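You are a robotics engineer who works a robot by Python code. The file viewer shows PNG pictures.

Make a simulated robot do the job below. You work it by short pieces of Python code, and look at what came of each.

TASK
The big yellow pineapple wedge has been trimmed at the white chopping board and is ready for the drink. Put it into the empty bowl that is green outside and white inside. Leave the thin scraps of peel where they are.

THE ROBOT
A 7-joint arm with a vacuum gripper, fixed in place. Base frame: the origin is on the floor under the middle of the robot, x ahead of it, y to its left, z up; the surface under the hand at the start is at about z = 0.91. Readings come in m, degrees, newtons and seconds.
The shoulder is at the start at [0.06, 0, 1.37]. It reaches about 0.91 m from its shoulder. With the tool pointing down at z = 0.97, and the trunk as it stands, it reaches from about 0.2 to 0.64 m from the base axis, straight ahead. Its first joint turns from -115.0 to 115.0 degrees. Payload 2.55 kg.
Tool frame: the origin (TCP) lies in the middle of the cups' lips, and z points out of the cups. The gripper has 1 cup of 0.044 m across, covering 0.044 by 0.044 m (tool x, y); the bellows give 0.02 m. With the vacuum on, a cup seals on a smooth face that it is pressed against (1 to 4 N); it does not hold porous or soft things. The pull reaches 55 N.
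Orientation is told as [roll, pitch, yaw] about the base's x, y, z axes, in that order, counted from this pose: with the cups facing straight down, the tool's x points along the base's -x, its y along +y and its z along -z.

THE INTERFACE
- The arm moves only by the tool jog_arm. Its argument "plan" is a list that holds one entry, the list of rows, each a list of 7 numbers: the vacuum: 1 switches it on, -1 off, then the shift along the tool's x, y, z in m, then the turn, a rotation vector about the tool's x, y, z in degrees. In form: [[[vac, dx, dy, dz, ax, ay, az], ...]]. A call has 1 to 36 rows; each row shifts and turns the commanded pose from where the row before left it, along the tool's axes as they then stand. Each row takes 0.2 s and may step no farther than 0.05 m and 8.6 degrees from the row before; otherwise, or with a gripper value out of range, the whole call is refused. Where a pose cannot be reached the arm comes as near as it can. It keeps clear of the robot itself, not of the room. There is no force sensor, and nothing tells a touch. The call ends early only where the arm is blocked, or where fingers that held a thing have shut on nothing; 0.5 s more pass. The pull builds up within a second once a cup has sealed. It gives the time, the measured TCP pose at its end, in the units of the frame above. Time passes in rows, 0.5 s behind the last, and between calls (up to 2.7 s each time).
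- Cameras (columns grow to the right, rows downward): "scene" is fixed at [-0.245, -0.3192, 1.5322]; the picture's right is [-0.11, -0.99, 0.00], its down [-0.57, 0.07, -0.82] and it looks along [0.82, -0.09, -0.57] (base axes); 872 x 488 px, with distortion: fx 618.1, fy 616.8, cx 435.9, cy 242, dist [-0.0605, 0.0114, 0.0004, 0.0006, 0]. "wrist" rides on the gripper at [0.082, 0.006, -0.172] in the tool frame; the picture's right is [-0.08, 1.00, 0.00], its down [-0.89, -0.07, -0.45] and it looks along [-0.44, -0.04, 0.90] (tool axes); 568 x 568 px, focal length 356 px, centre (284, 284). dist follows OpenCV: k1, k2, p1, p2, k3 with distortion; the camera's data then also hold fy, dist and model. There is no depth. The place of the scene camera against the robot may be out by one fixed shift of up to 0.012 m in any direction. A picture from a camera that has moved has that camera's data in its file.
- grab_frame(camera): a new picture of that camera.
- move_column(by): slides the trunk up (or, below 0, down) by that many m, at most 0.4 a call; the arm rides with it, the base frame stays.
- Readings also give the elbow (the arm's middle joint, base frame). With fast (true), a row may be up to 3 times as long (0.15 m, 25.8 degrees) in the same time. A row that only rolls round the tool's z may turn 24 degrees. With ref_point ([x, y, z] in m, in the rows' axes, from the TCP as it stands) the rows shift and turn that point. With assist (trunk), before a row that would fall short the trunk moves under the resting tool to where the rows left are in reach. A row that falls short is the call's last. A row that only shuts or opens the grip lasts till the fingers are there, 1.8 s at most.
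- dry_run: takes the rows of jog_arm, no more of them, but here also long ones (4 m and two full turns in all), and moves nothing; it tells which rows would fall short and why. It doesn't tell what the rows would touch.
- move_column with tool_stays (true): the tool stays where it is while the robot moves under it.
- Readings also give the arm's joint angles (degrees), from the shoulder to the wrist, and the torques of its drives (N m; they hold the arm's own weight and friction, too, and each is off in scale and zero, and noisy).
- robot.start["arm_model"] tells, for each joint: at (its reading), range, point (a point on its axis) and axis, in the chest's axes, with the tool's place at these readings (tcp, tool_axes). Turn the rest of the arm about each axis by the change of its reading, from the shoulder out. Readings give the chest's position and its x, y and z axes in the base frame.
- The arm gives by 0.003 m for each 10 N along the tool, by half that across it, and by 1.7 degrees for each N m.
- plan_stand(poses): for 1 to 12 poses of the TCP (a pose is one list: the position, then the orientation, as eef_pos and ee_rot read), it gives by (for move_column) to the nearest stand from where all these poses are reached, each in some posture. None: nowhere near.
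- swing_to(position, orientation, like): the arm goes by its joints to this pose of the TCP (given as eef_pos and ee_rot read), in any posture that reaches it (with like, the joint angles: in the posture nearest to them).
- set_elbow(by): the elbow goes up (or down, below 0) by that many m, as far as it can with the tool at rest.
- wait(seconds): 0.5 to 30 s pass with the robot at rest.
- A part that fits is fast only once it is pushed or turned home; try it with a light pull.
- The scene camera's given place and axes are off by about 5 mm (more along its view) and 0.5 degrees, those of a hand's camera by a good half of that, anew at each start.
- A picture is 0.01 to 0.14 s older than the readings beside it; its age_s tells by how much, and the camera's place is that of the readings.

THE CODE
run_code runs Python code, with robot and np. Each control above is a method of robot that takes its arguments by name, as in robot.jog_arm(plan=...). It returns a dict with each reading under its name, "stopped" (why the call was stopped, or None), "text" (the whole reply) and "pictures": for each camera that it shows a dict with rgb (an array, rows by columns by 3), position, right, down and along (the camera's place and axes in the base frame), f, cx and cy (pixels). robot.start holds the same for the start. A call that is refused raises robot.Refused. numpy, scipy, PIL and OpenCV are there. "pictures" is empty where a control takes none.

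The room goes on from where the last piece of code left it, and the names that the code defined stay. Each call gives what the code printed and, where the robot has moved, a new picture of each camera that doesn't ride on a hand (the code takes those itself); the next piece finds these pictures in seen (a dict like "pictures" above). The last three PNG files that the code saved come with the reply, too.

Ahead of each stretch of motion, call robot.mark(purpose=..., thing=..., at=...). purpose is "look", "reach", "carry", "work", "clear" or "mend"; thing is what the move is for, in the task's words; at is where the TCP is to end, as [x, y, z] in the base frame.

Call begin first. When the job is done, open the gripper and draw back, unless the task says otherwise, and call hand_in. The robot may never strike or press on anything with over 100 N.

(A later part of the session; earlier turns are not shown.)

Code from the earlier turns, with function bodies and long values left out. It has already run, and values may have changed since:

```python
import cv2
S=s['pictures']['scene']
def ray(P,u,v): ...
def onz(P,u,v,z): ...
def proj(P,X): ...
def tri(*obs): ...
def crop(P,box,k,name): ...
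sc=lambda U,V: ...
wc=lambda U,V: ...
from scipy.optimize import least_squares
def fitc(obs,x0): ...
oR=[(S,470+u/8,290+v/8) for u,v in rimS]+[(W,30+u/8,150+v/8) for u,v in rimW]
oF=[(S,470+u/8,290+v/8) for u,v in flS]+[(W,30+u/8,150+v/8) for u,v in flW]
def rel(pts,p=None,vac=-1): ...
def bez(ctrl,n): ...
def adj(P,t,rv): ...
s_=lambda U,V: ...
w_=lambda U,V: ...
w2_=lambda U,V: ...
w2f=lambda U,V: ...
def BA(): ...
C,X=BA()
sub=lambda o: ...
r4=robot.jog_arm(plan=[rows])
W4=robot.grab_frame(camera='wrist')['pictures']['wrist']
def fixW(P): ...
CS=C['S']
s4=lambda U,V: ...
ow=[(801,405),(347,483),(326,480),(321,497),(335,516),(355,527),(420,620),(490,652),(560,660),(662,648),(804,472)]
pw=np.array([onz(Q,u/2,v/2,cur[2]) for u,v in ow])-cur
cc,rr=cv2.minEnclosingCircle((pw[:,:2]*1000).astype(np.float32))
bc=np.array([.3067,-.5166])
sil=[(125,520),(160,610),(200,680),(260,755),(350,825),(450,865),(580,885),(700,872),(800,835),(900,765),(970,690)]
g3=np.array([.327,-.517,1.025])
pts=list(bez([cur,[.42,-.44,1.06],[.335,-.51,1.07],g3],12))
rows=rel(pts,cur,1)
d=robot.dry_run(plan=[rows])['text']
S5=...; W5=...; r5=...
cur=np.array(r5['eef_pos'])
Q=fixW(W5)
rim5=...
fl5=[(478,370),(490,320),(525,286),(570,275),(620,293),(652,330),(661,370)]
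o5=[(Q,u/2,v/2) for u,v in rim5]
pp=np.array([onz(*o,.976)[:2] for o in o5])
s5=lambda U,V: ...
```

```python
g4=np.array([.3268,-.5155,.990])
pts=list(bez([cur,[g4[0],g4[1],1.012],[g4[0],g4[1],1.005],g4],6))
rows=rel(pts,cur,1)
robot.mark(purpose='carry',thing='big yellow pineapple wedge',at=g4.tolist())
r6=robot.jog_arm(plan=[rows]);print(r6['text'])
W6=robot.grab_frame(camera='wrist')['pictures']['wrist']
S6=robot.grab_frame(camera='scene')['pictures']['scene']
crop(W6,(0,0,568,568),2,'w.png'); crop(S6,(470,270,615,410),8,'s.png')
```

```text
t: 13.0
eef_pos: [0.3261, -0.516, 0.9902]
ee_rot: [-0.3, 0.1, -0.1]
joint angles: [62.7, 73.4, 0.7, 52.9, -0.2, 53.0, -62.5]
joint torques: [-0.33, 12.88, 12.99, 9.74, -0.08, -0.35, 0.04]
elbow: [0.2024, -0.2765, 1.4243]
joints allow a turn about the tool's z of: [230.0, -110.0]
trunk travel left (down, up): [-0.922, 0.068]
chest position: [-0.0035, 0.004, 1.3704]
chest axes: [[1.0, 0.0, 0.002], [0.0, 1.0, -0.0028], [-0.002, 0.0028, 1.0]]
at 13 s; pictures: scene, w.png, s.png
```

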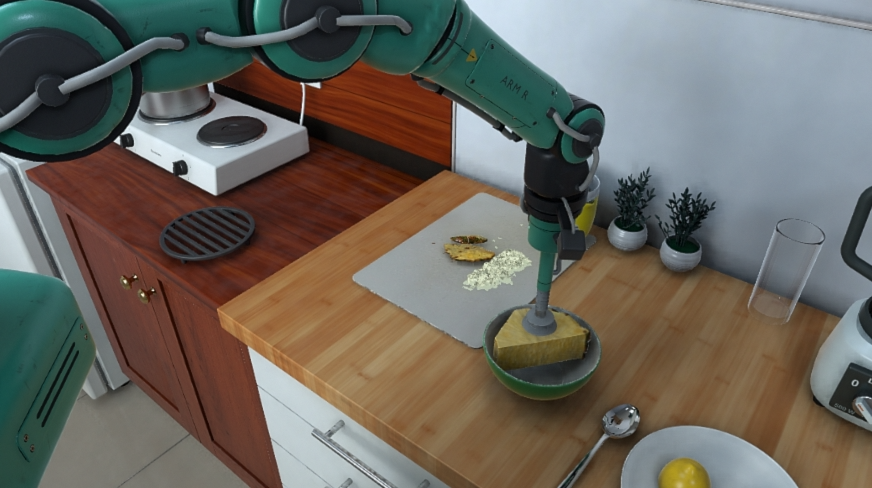

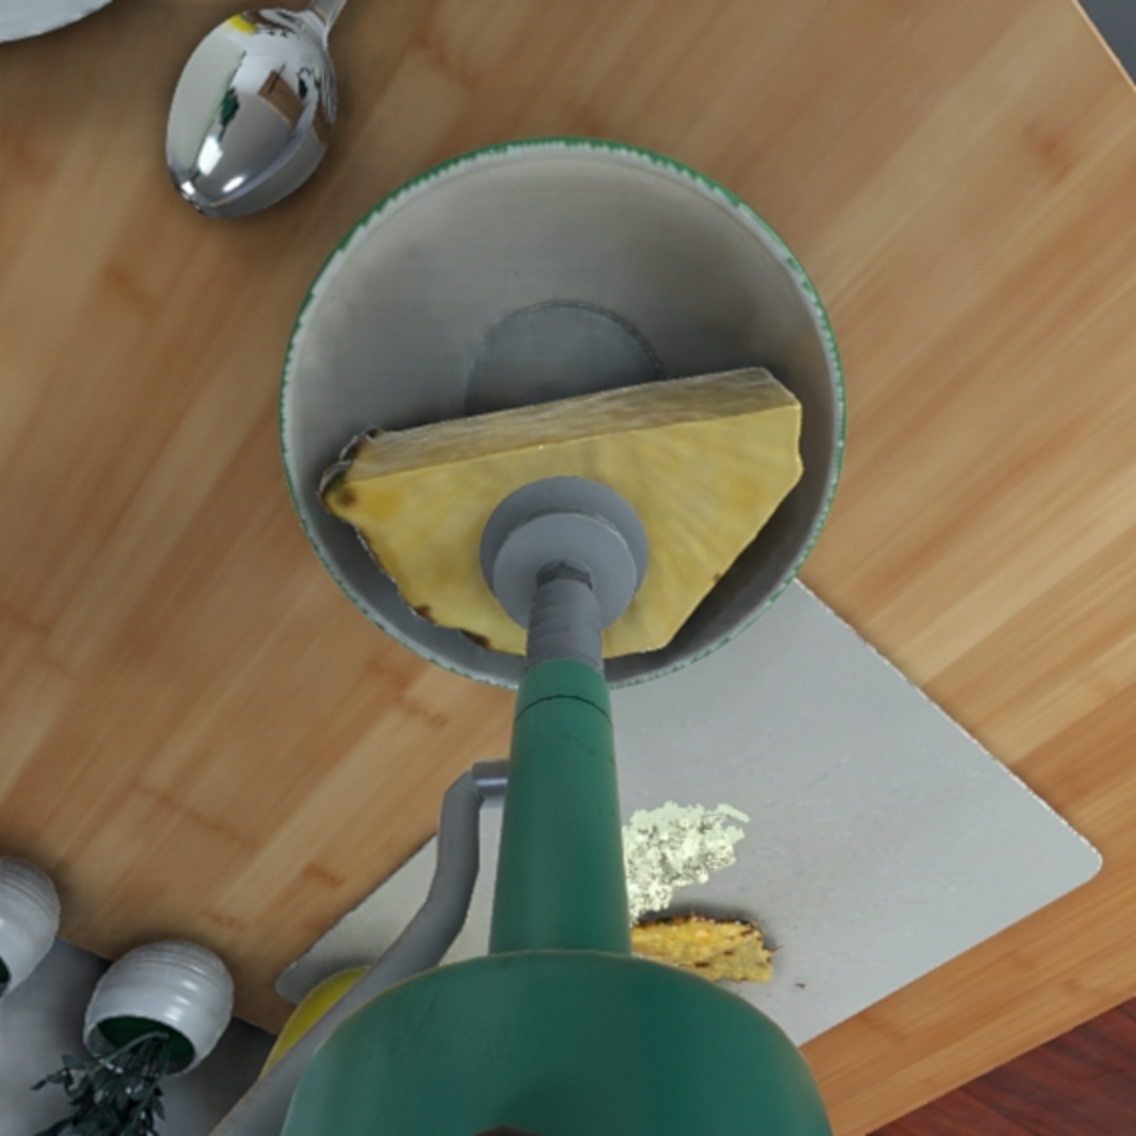

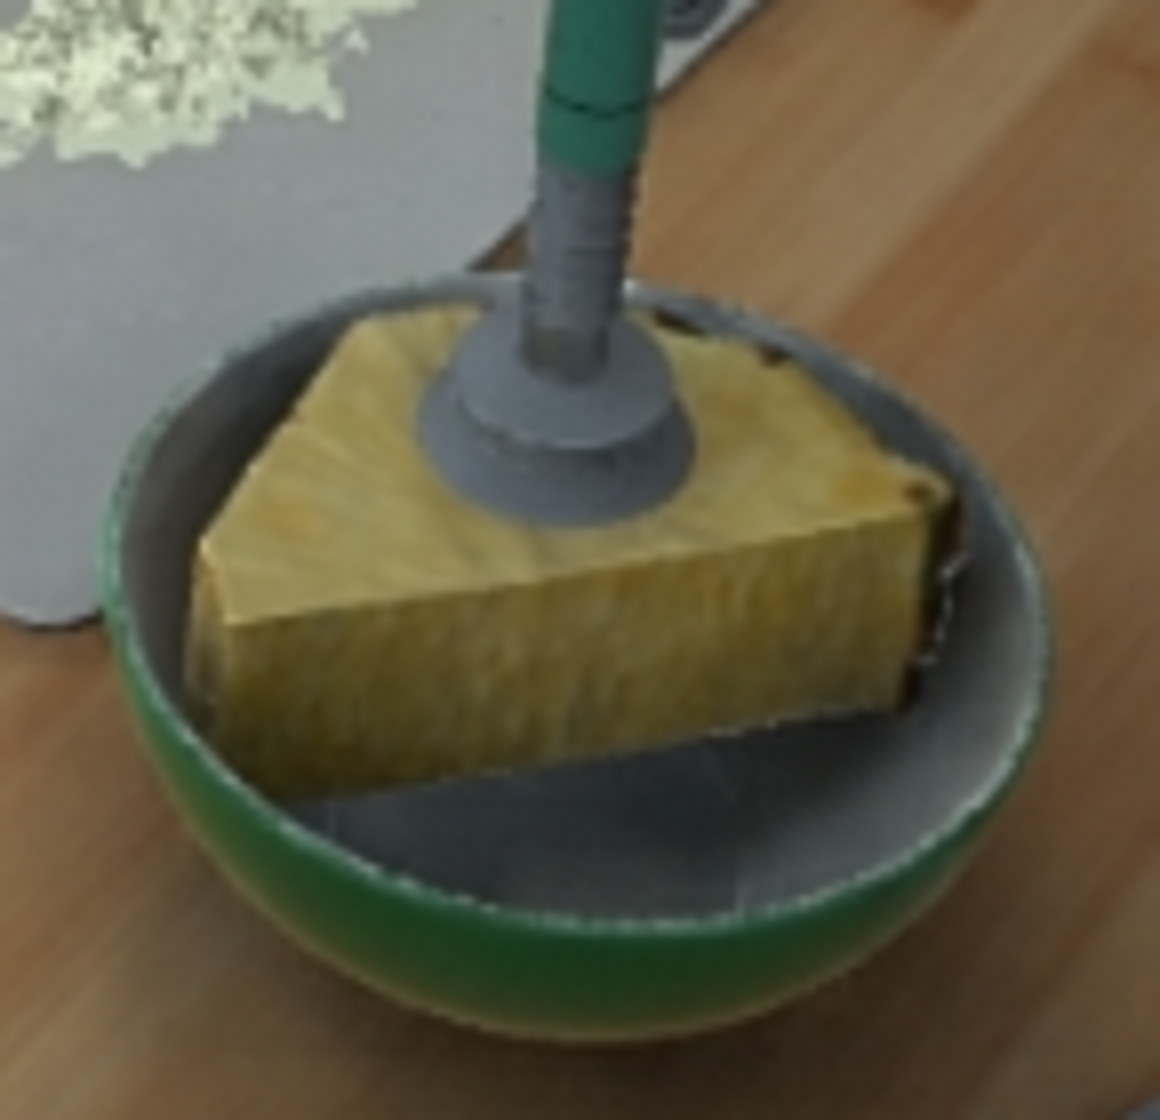

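```python
def shift(A,B,box):
    a,b=[cv2.cvtColor(P['rgb'][box[1]:box[3],box[0]:box[2]],cv2.COLOR_RGB2GRAY).astype(np.float32) for P in(A,B)]
    M=np.eye(2,3,dtype=np.float32);c,M=cv2.findTransformECC(a,b,M,cv2.MOTION_TRANSLATION);return round(c,3),M[:,2]
print(shift(S5,S6,(490,384,590,404)),shift(S5,S6,(595,345,608,375)))
cur=np.array(r6['eef_pos'])
robot.mark(purpose='carry',thing='big yellow pineapple wedge',at=[.326,-.516,.987])
r7=robot.jog_arm(plan=[[[1,0,0,.0015,0,0,0]]*2]);print(r7['text'])
W7=robot.grab_frame(camera='wrist')['pictures']['wrist']
S7=robot.grab_frame(camera='scene')['pictures']['scene']
print(shift(S5,S7,(490,384,590,404)),shift(S5,S7,(595,345,608,375)))
crop(W7,(0,0,568,568),2,'w.png'); crop(S7,(470,270,615,410),8,'s.png')
```

```text
(0.98, array([ 0.2765, -0.0412], dtype=float32)) (0.907, array([0.6054, 1.9255], dtype=float32))
t: 13.5
eef_pos: [0.3267, -0.5156, 0.9897]
ee_rot: [-0.3, 0.1, -0.2]
joint angles: [62.6, 73.6, 0.7, 52.7, -0.3, 52.9, -62.3]
joint torques: [-0.87, 15.38, 13.8, 9.9, 0.12, -0.53, -0.05]
elbow: [0.2061, -0.2779, 1.4226]
joints allow a turn about the tool's z of: [230.0, -110.0]
trunk travel left (down, up): [-0.922, 0.068]
chest position: [-0.0038, 0.0043, 1.3705]
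chest axes: [[1.0, -0.0001, 0.0023], [0.0001, 1.0, -0.0031], [-0.0023, 0.0031, 1.0]]
(0.978, array([ 0.3244, -0.0418], dtype=float32)) (0.877, array([0.4226, 2.3183], dtype=float32))
at 14 s; pictures: scene, w.png, s.png
```

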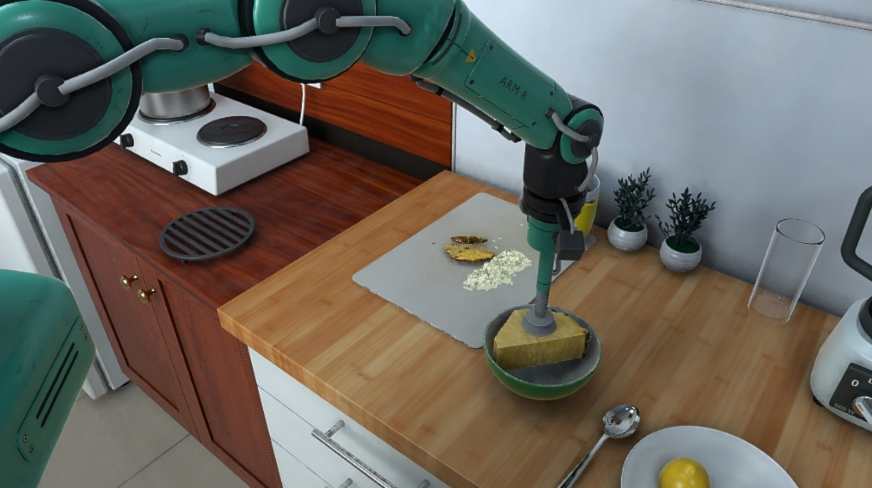

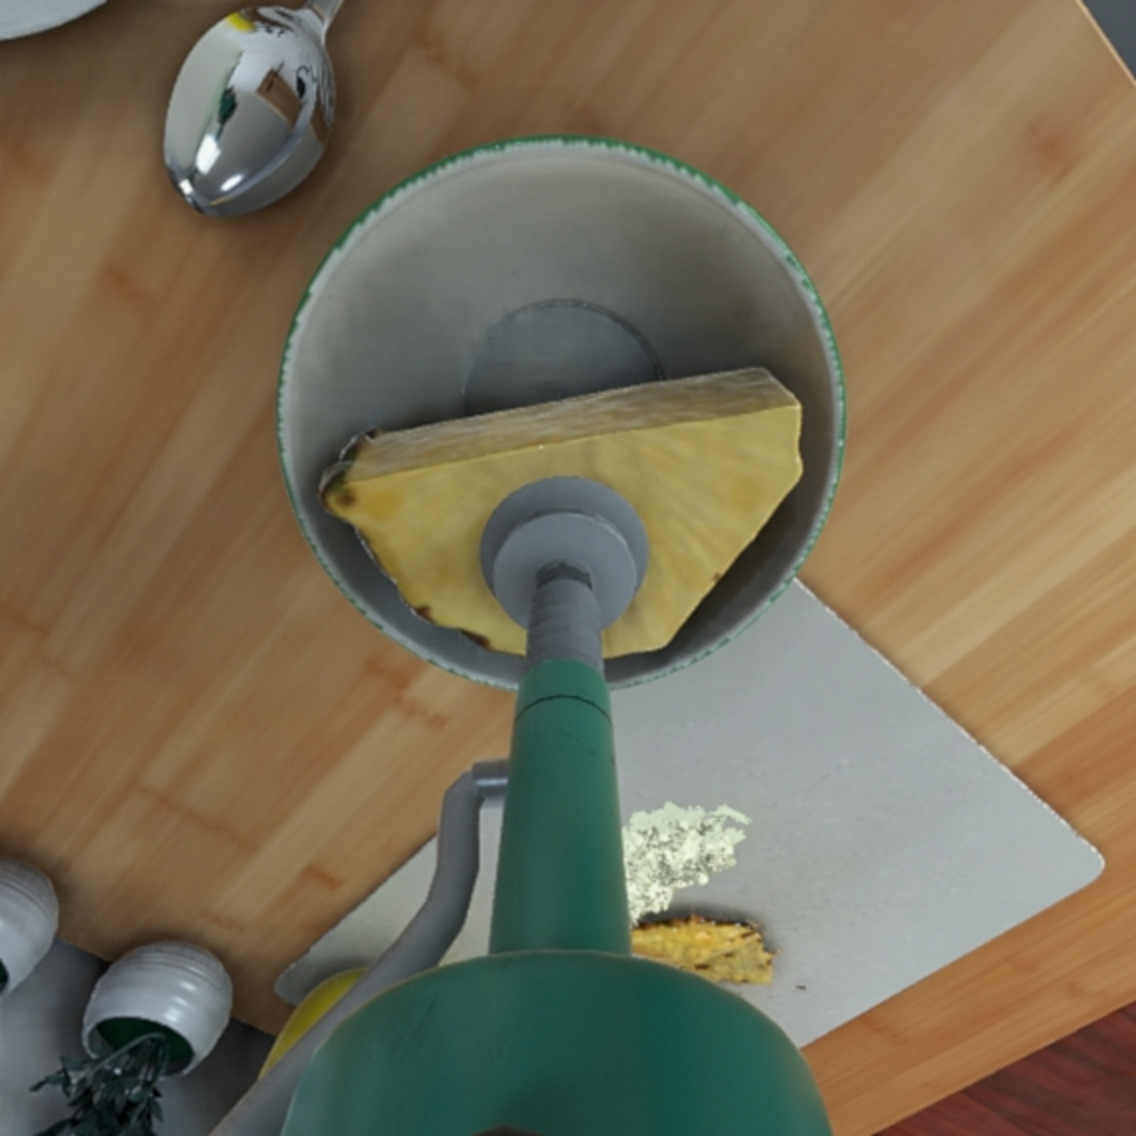

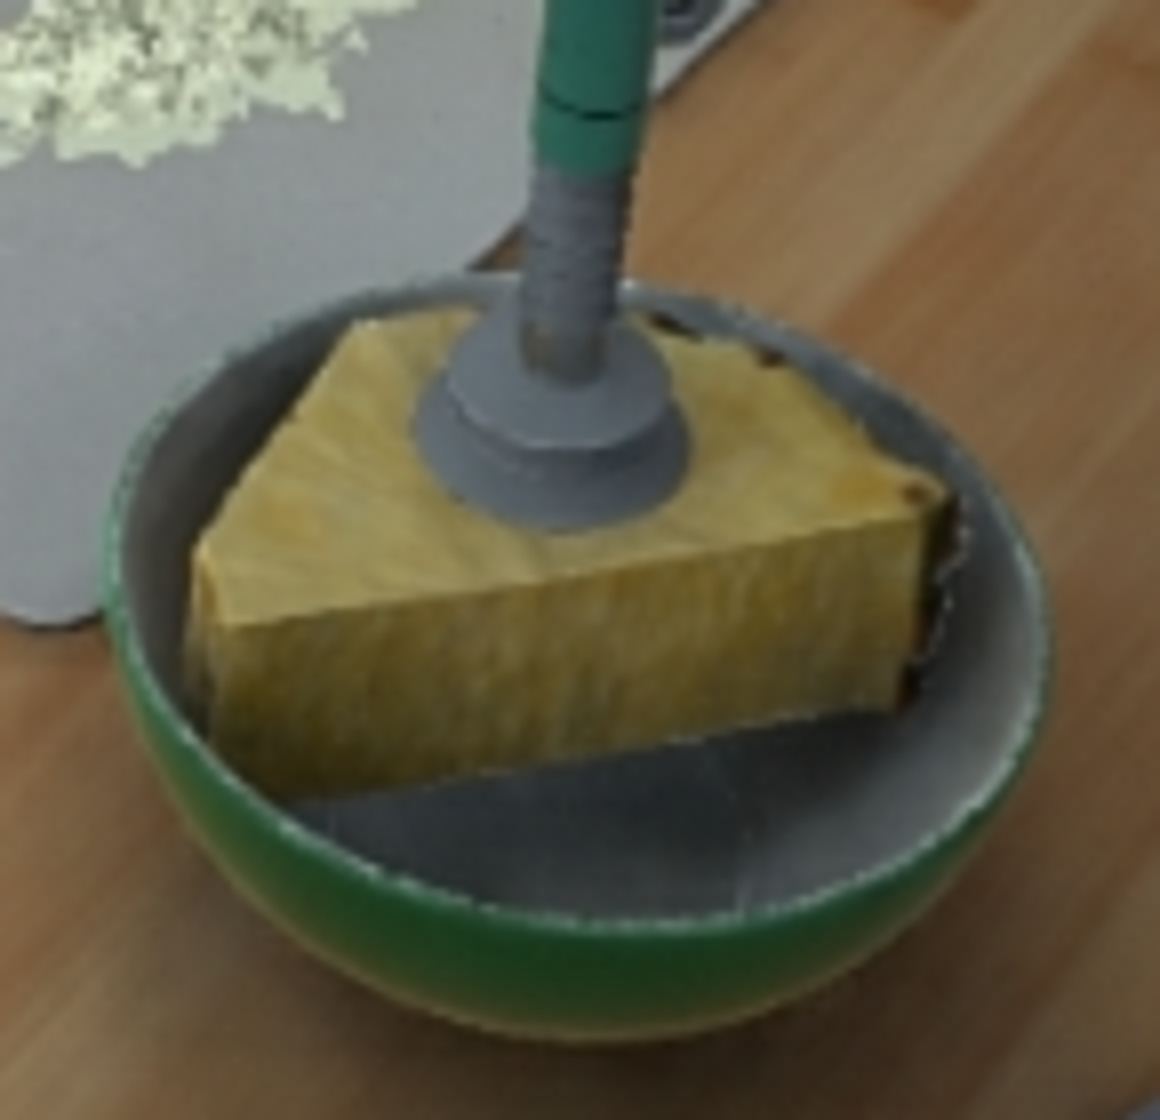

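```python
cur=np.array(r7['eef_pos'])
g5=np.array([.29,-.43,1.14])
pts=[cur+[0,0,z] for z in(.001,.002,.003,.004,.005)]
pts+=list(bez([pts[-1],[cur[0],cur[1],1.075],g5],9))
rows=rel(pts,cur,-1)
d=robot.dry_run(plan=[rows])['text'];print(d)
if 'every row' in d:
    robot.mark(purpose='clear',thing='big yellow pineapple wedge',at=g5.tolist())
    r8=robot.jog_arm(plan=[rows]);print(r8['text'])
    W8=robot.grab_frame(camera='wrist')['pictures']['wrist']
    S8=robot.grab_frame(camera='scene')['pictures']['scene']
    print('bowl',shift(S,S8,(490,384,590,404)),'peel',shift(S,S8,(448,230,500,252)))
    crop(W8,(0,0,568,568),2,'w.png'); crop(S8,(470,270,615,410),8,'s.png')
```

```text
every row is in reach
t: 17.9
eef_pos: [0.2891, -0.4311, 1.1378]
ee_rot: [0.2, 0.1, -0.1]
joint angles: [61.9, 36.0, 6.8, 87.5, 0.0, 49.9, -61.8]
joint torques: [0.09, -15.62, -10.19, -5.17, -0.02, 0.05, -0.01]
elbow: [0.1674, -0.1996, 1.5857]
joints allow a turn about the tool's z of: [230.0, -110.0]
trunk travel left (down, up): [-0.922, 0.068]
chest position: [-0.0008, -0.001, 1.369]
chest axes: [[1.0, 0.0, -0.0002], [0.0, 1.0, 0.0006], [0.0002, -0.0006, 1.0]]
Traceback (most recent call last):
  File "code16", line 13, in <module>
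    print('bowl',shift(S,S8,(490,384,590,404)),'peel',shift(S,S8,(448,230,500,252)))
                                                      ~~~~~^^^^^^^^^^^^^^^^^^^^^^^^
  File "code15", line 4, in shift
    M=np.eye(2,3,dtype=np.float32);c,M=cv2.findTransformECC(a,b,M,cv2.MOTION_TRANSLATION);return round(c,3),M[:,2]
                                       ~~~~~~~~~~~~~~~~~~~~^^^^^^^^^^^^^^^^^^^^^^^^^^^^^^
cv2.error: OpenCV(4.12.0) /io/opencv/modules/video/src/ecc.cpp:589: error: (-7:Iterations do not converge) The algorithm stopped before its convergence. The correlation is going to be minimized. Images may be uncorrelated or non-overlapped in function 'findTransformECC'
at 18 s; pictures: scene
```

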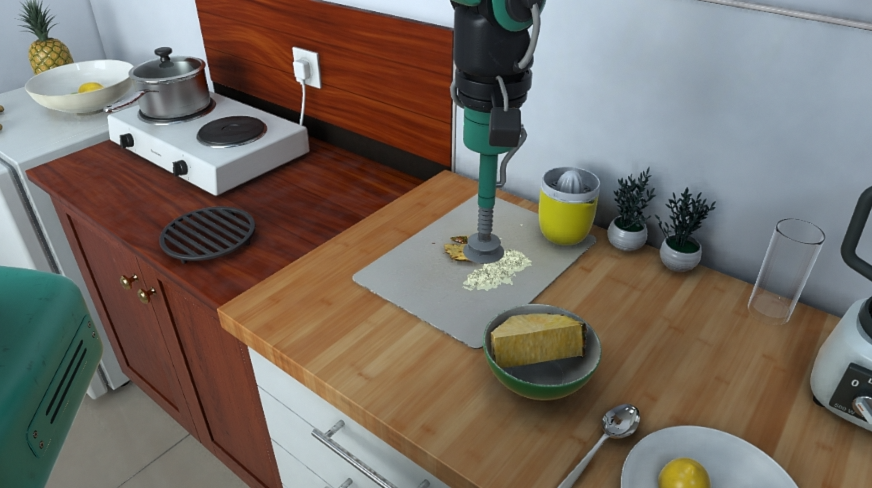

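```python
W9=robot.grab_frame(camera='wrist')['pictures']['wrist']
S9=robot.grab_frame(camera='scene')['pictures']['scene']
print('bowl',shift(S,S9,(490,384,590,404)),'peel',shift(S,S7,(462,230,500,262)),'wedge',shift(S8,S9,(490,310,590,370)))
crop(W9,(0,0,568,568),2,'w.png'); crop(S9,(470,270,615,410),8,'s.png')
```

```text
bowl (0.962, array([ 0.5561, -0.1291], dtype=float32)) peel (0.977, array([0.0825, 0.2726], dtype=float32)) wedge (1.0, array([-0.    , -0.0076], dtype=float32))
at 18 s; pictures: w.png, s.png
```

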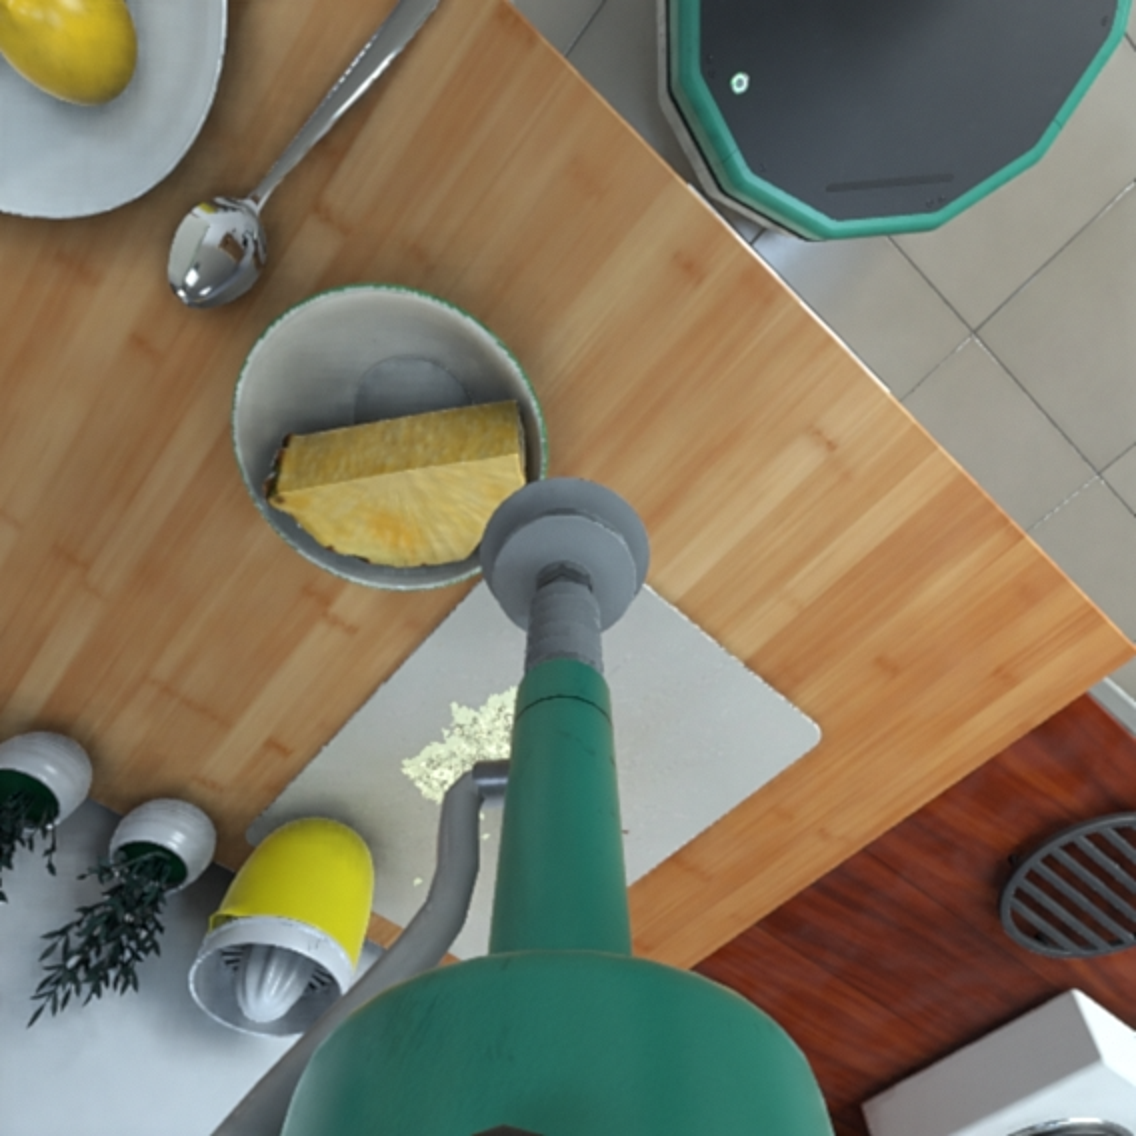

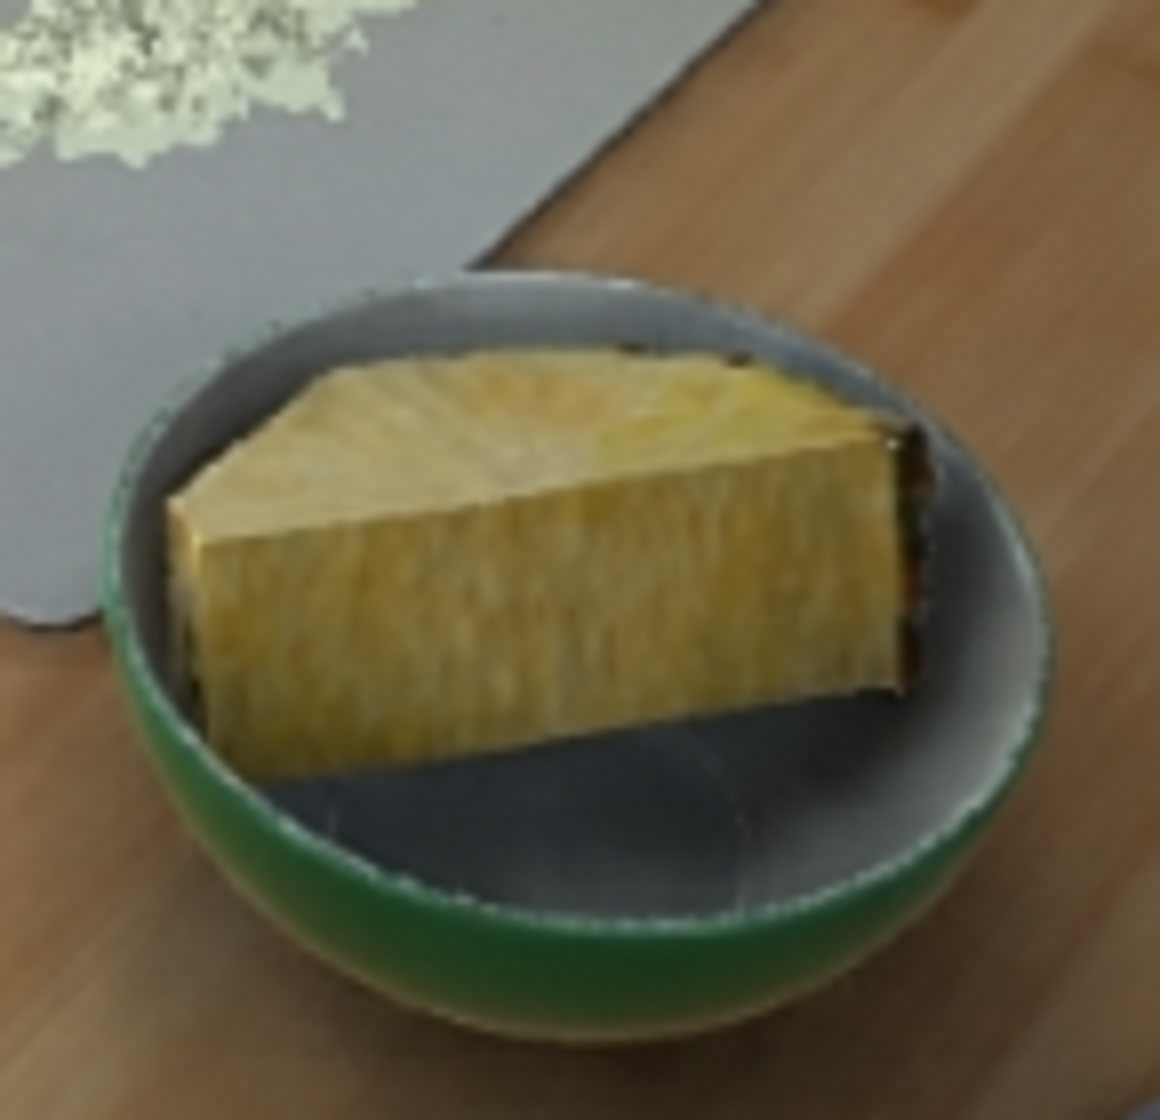

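Request:
hand_in()

```text
Handed in.
```

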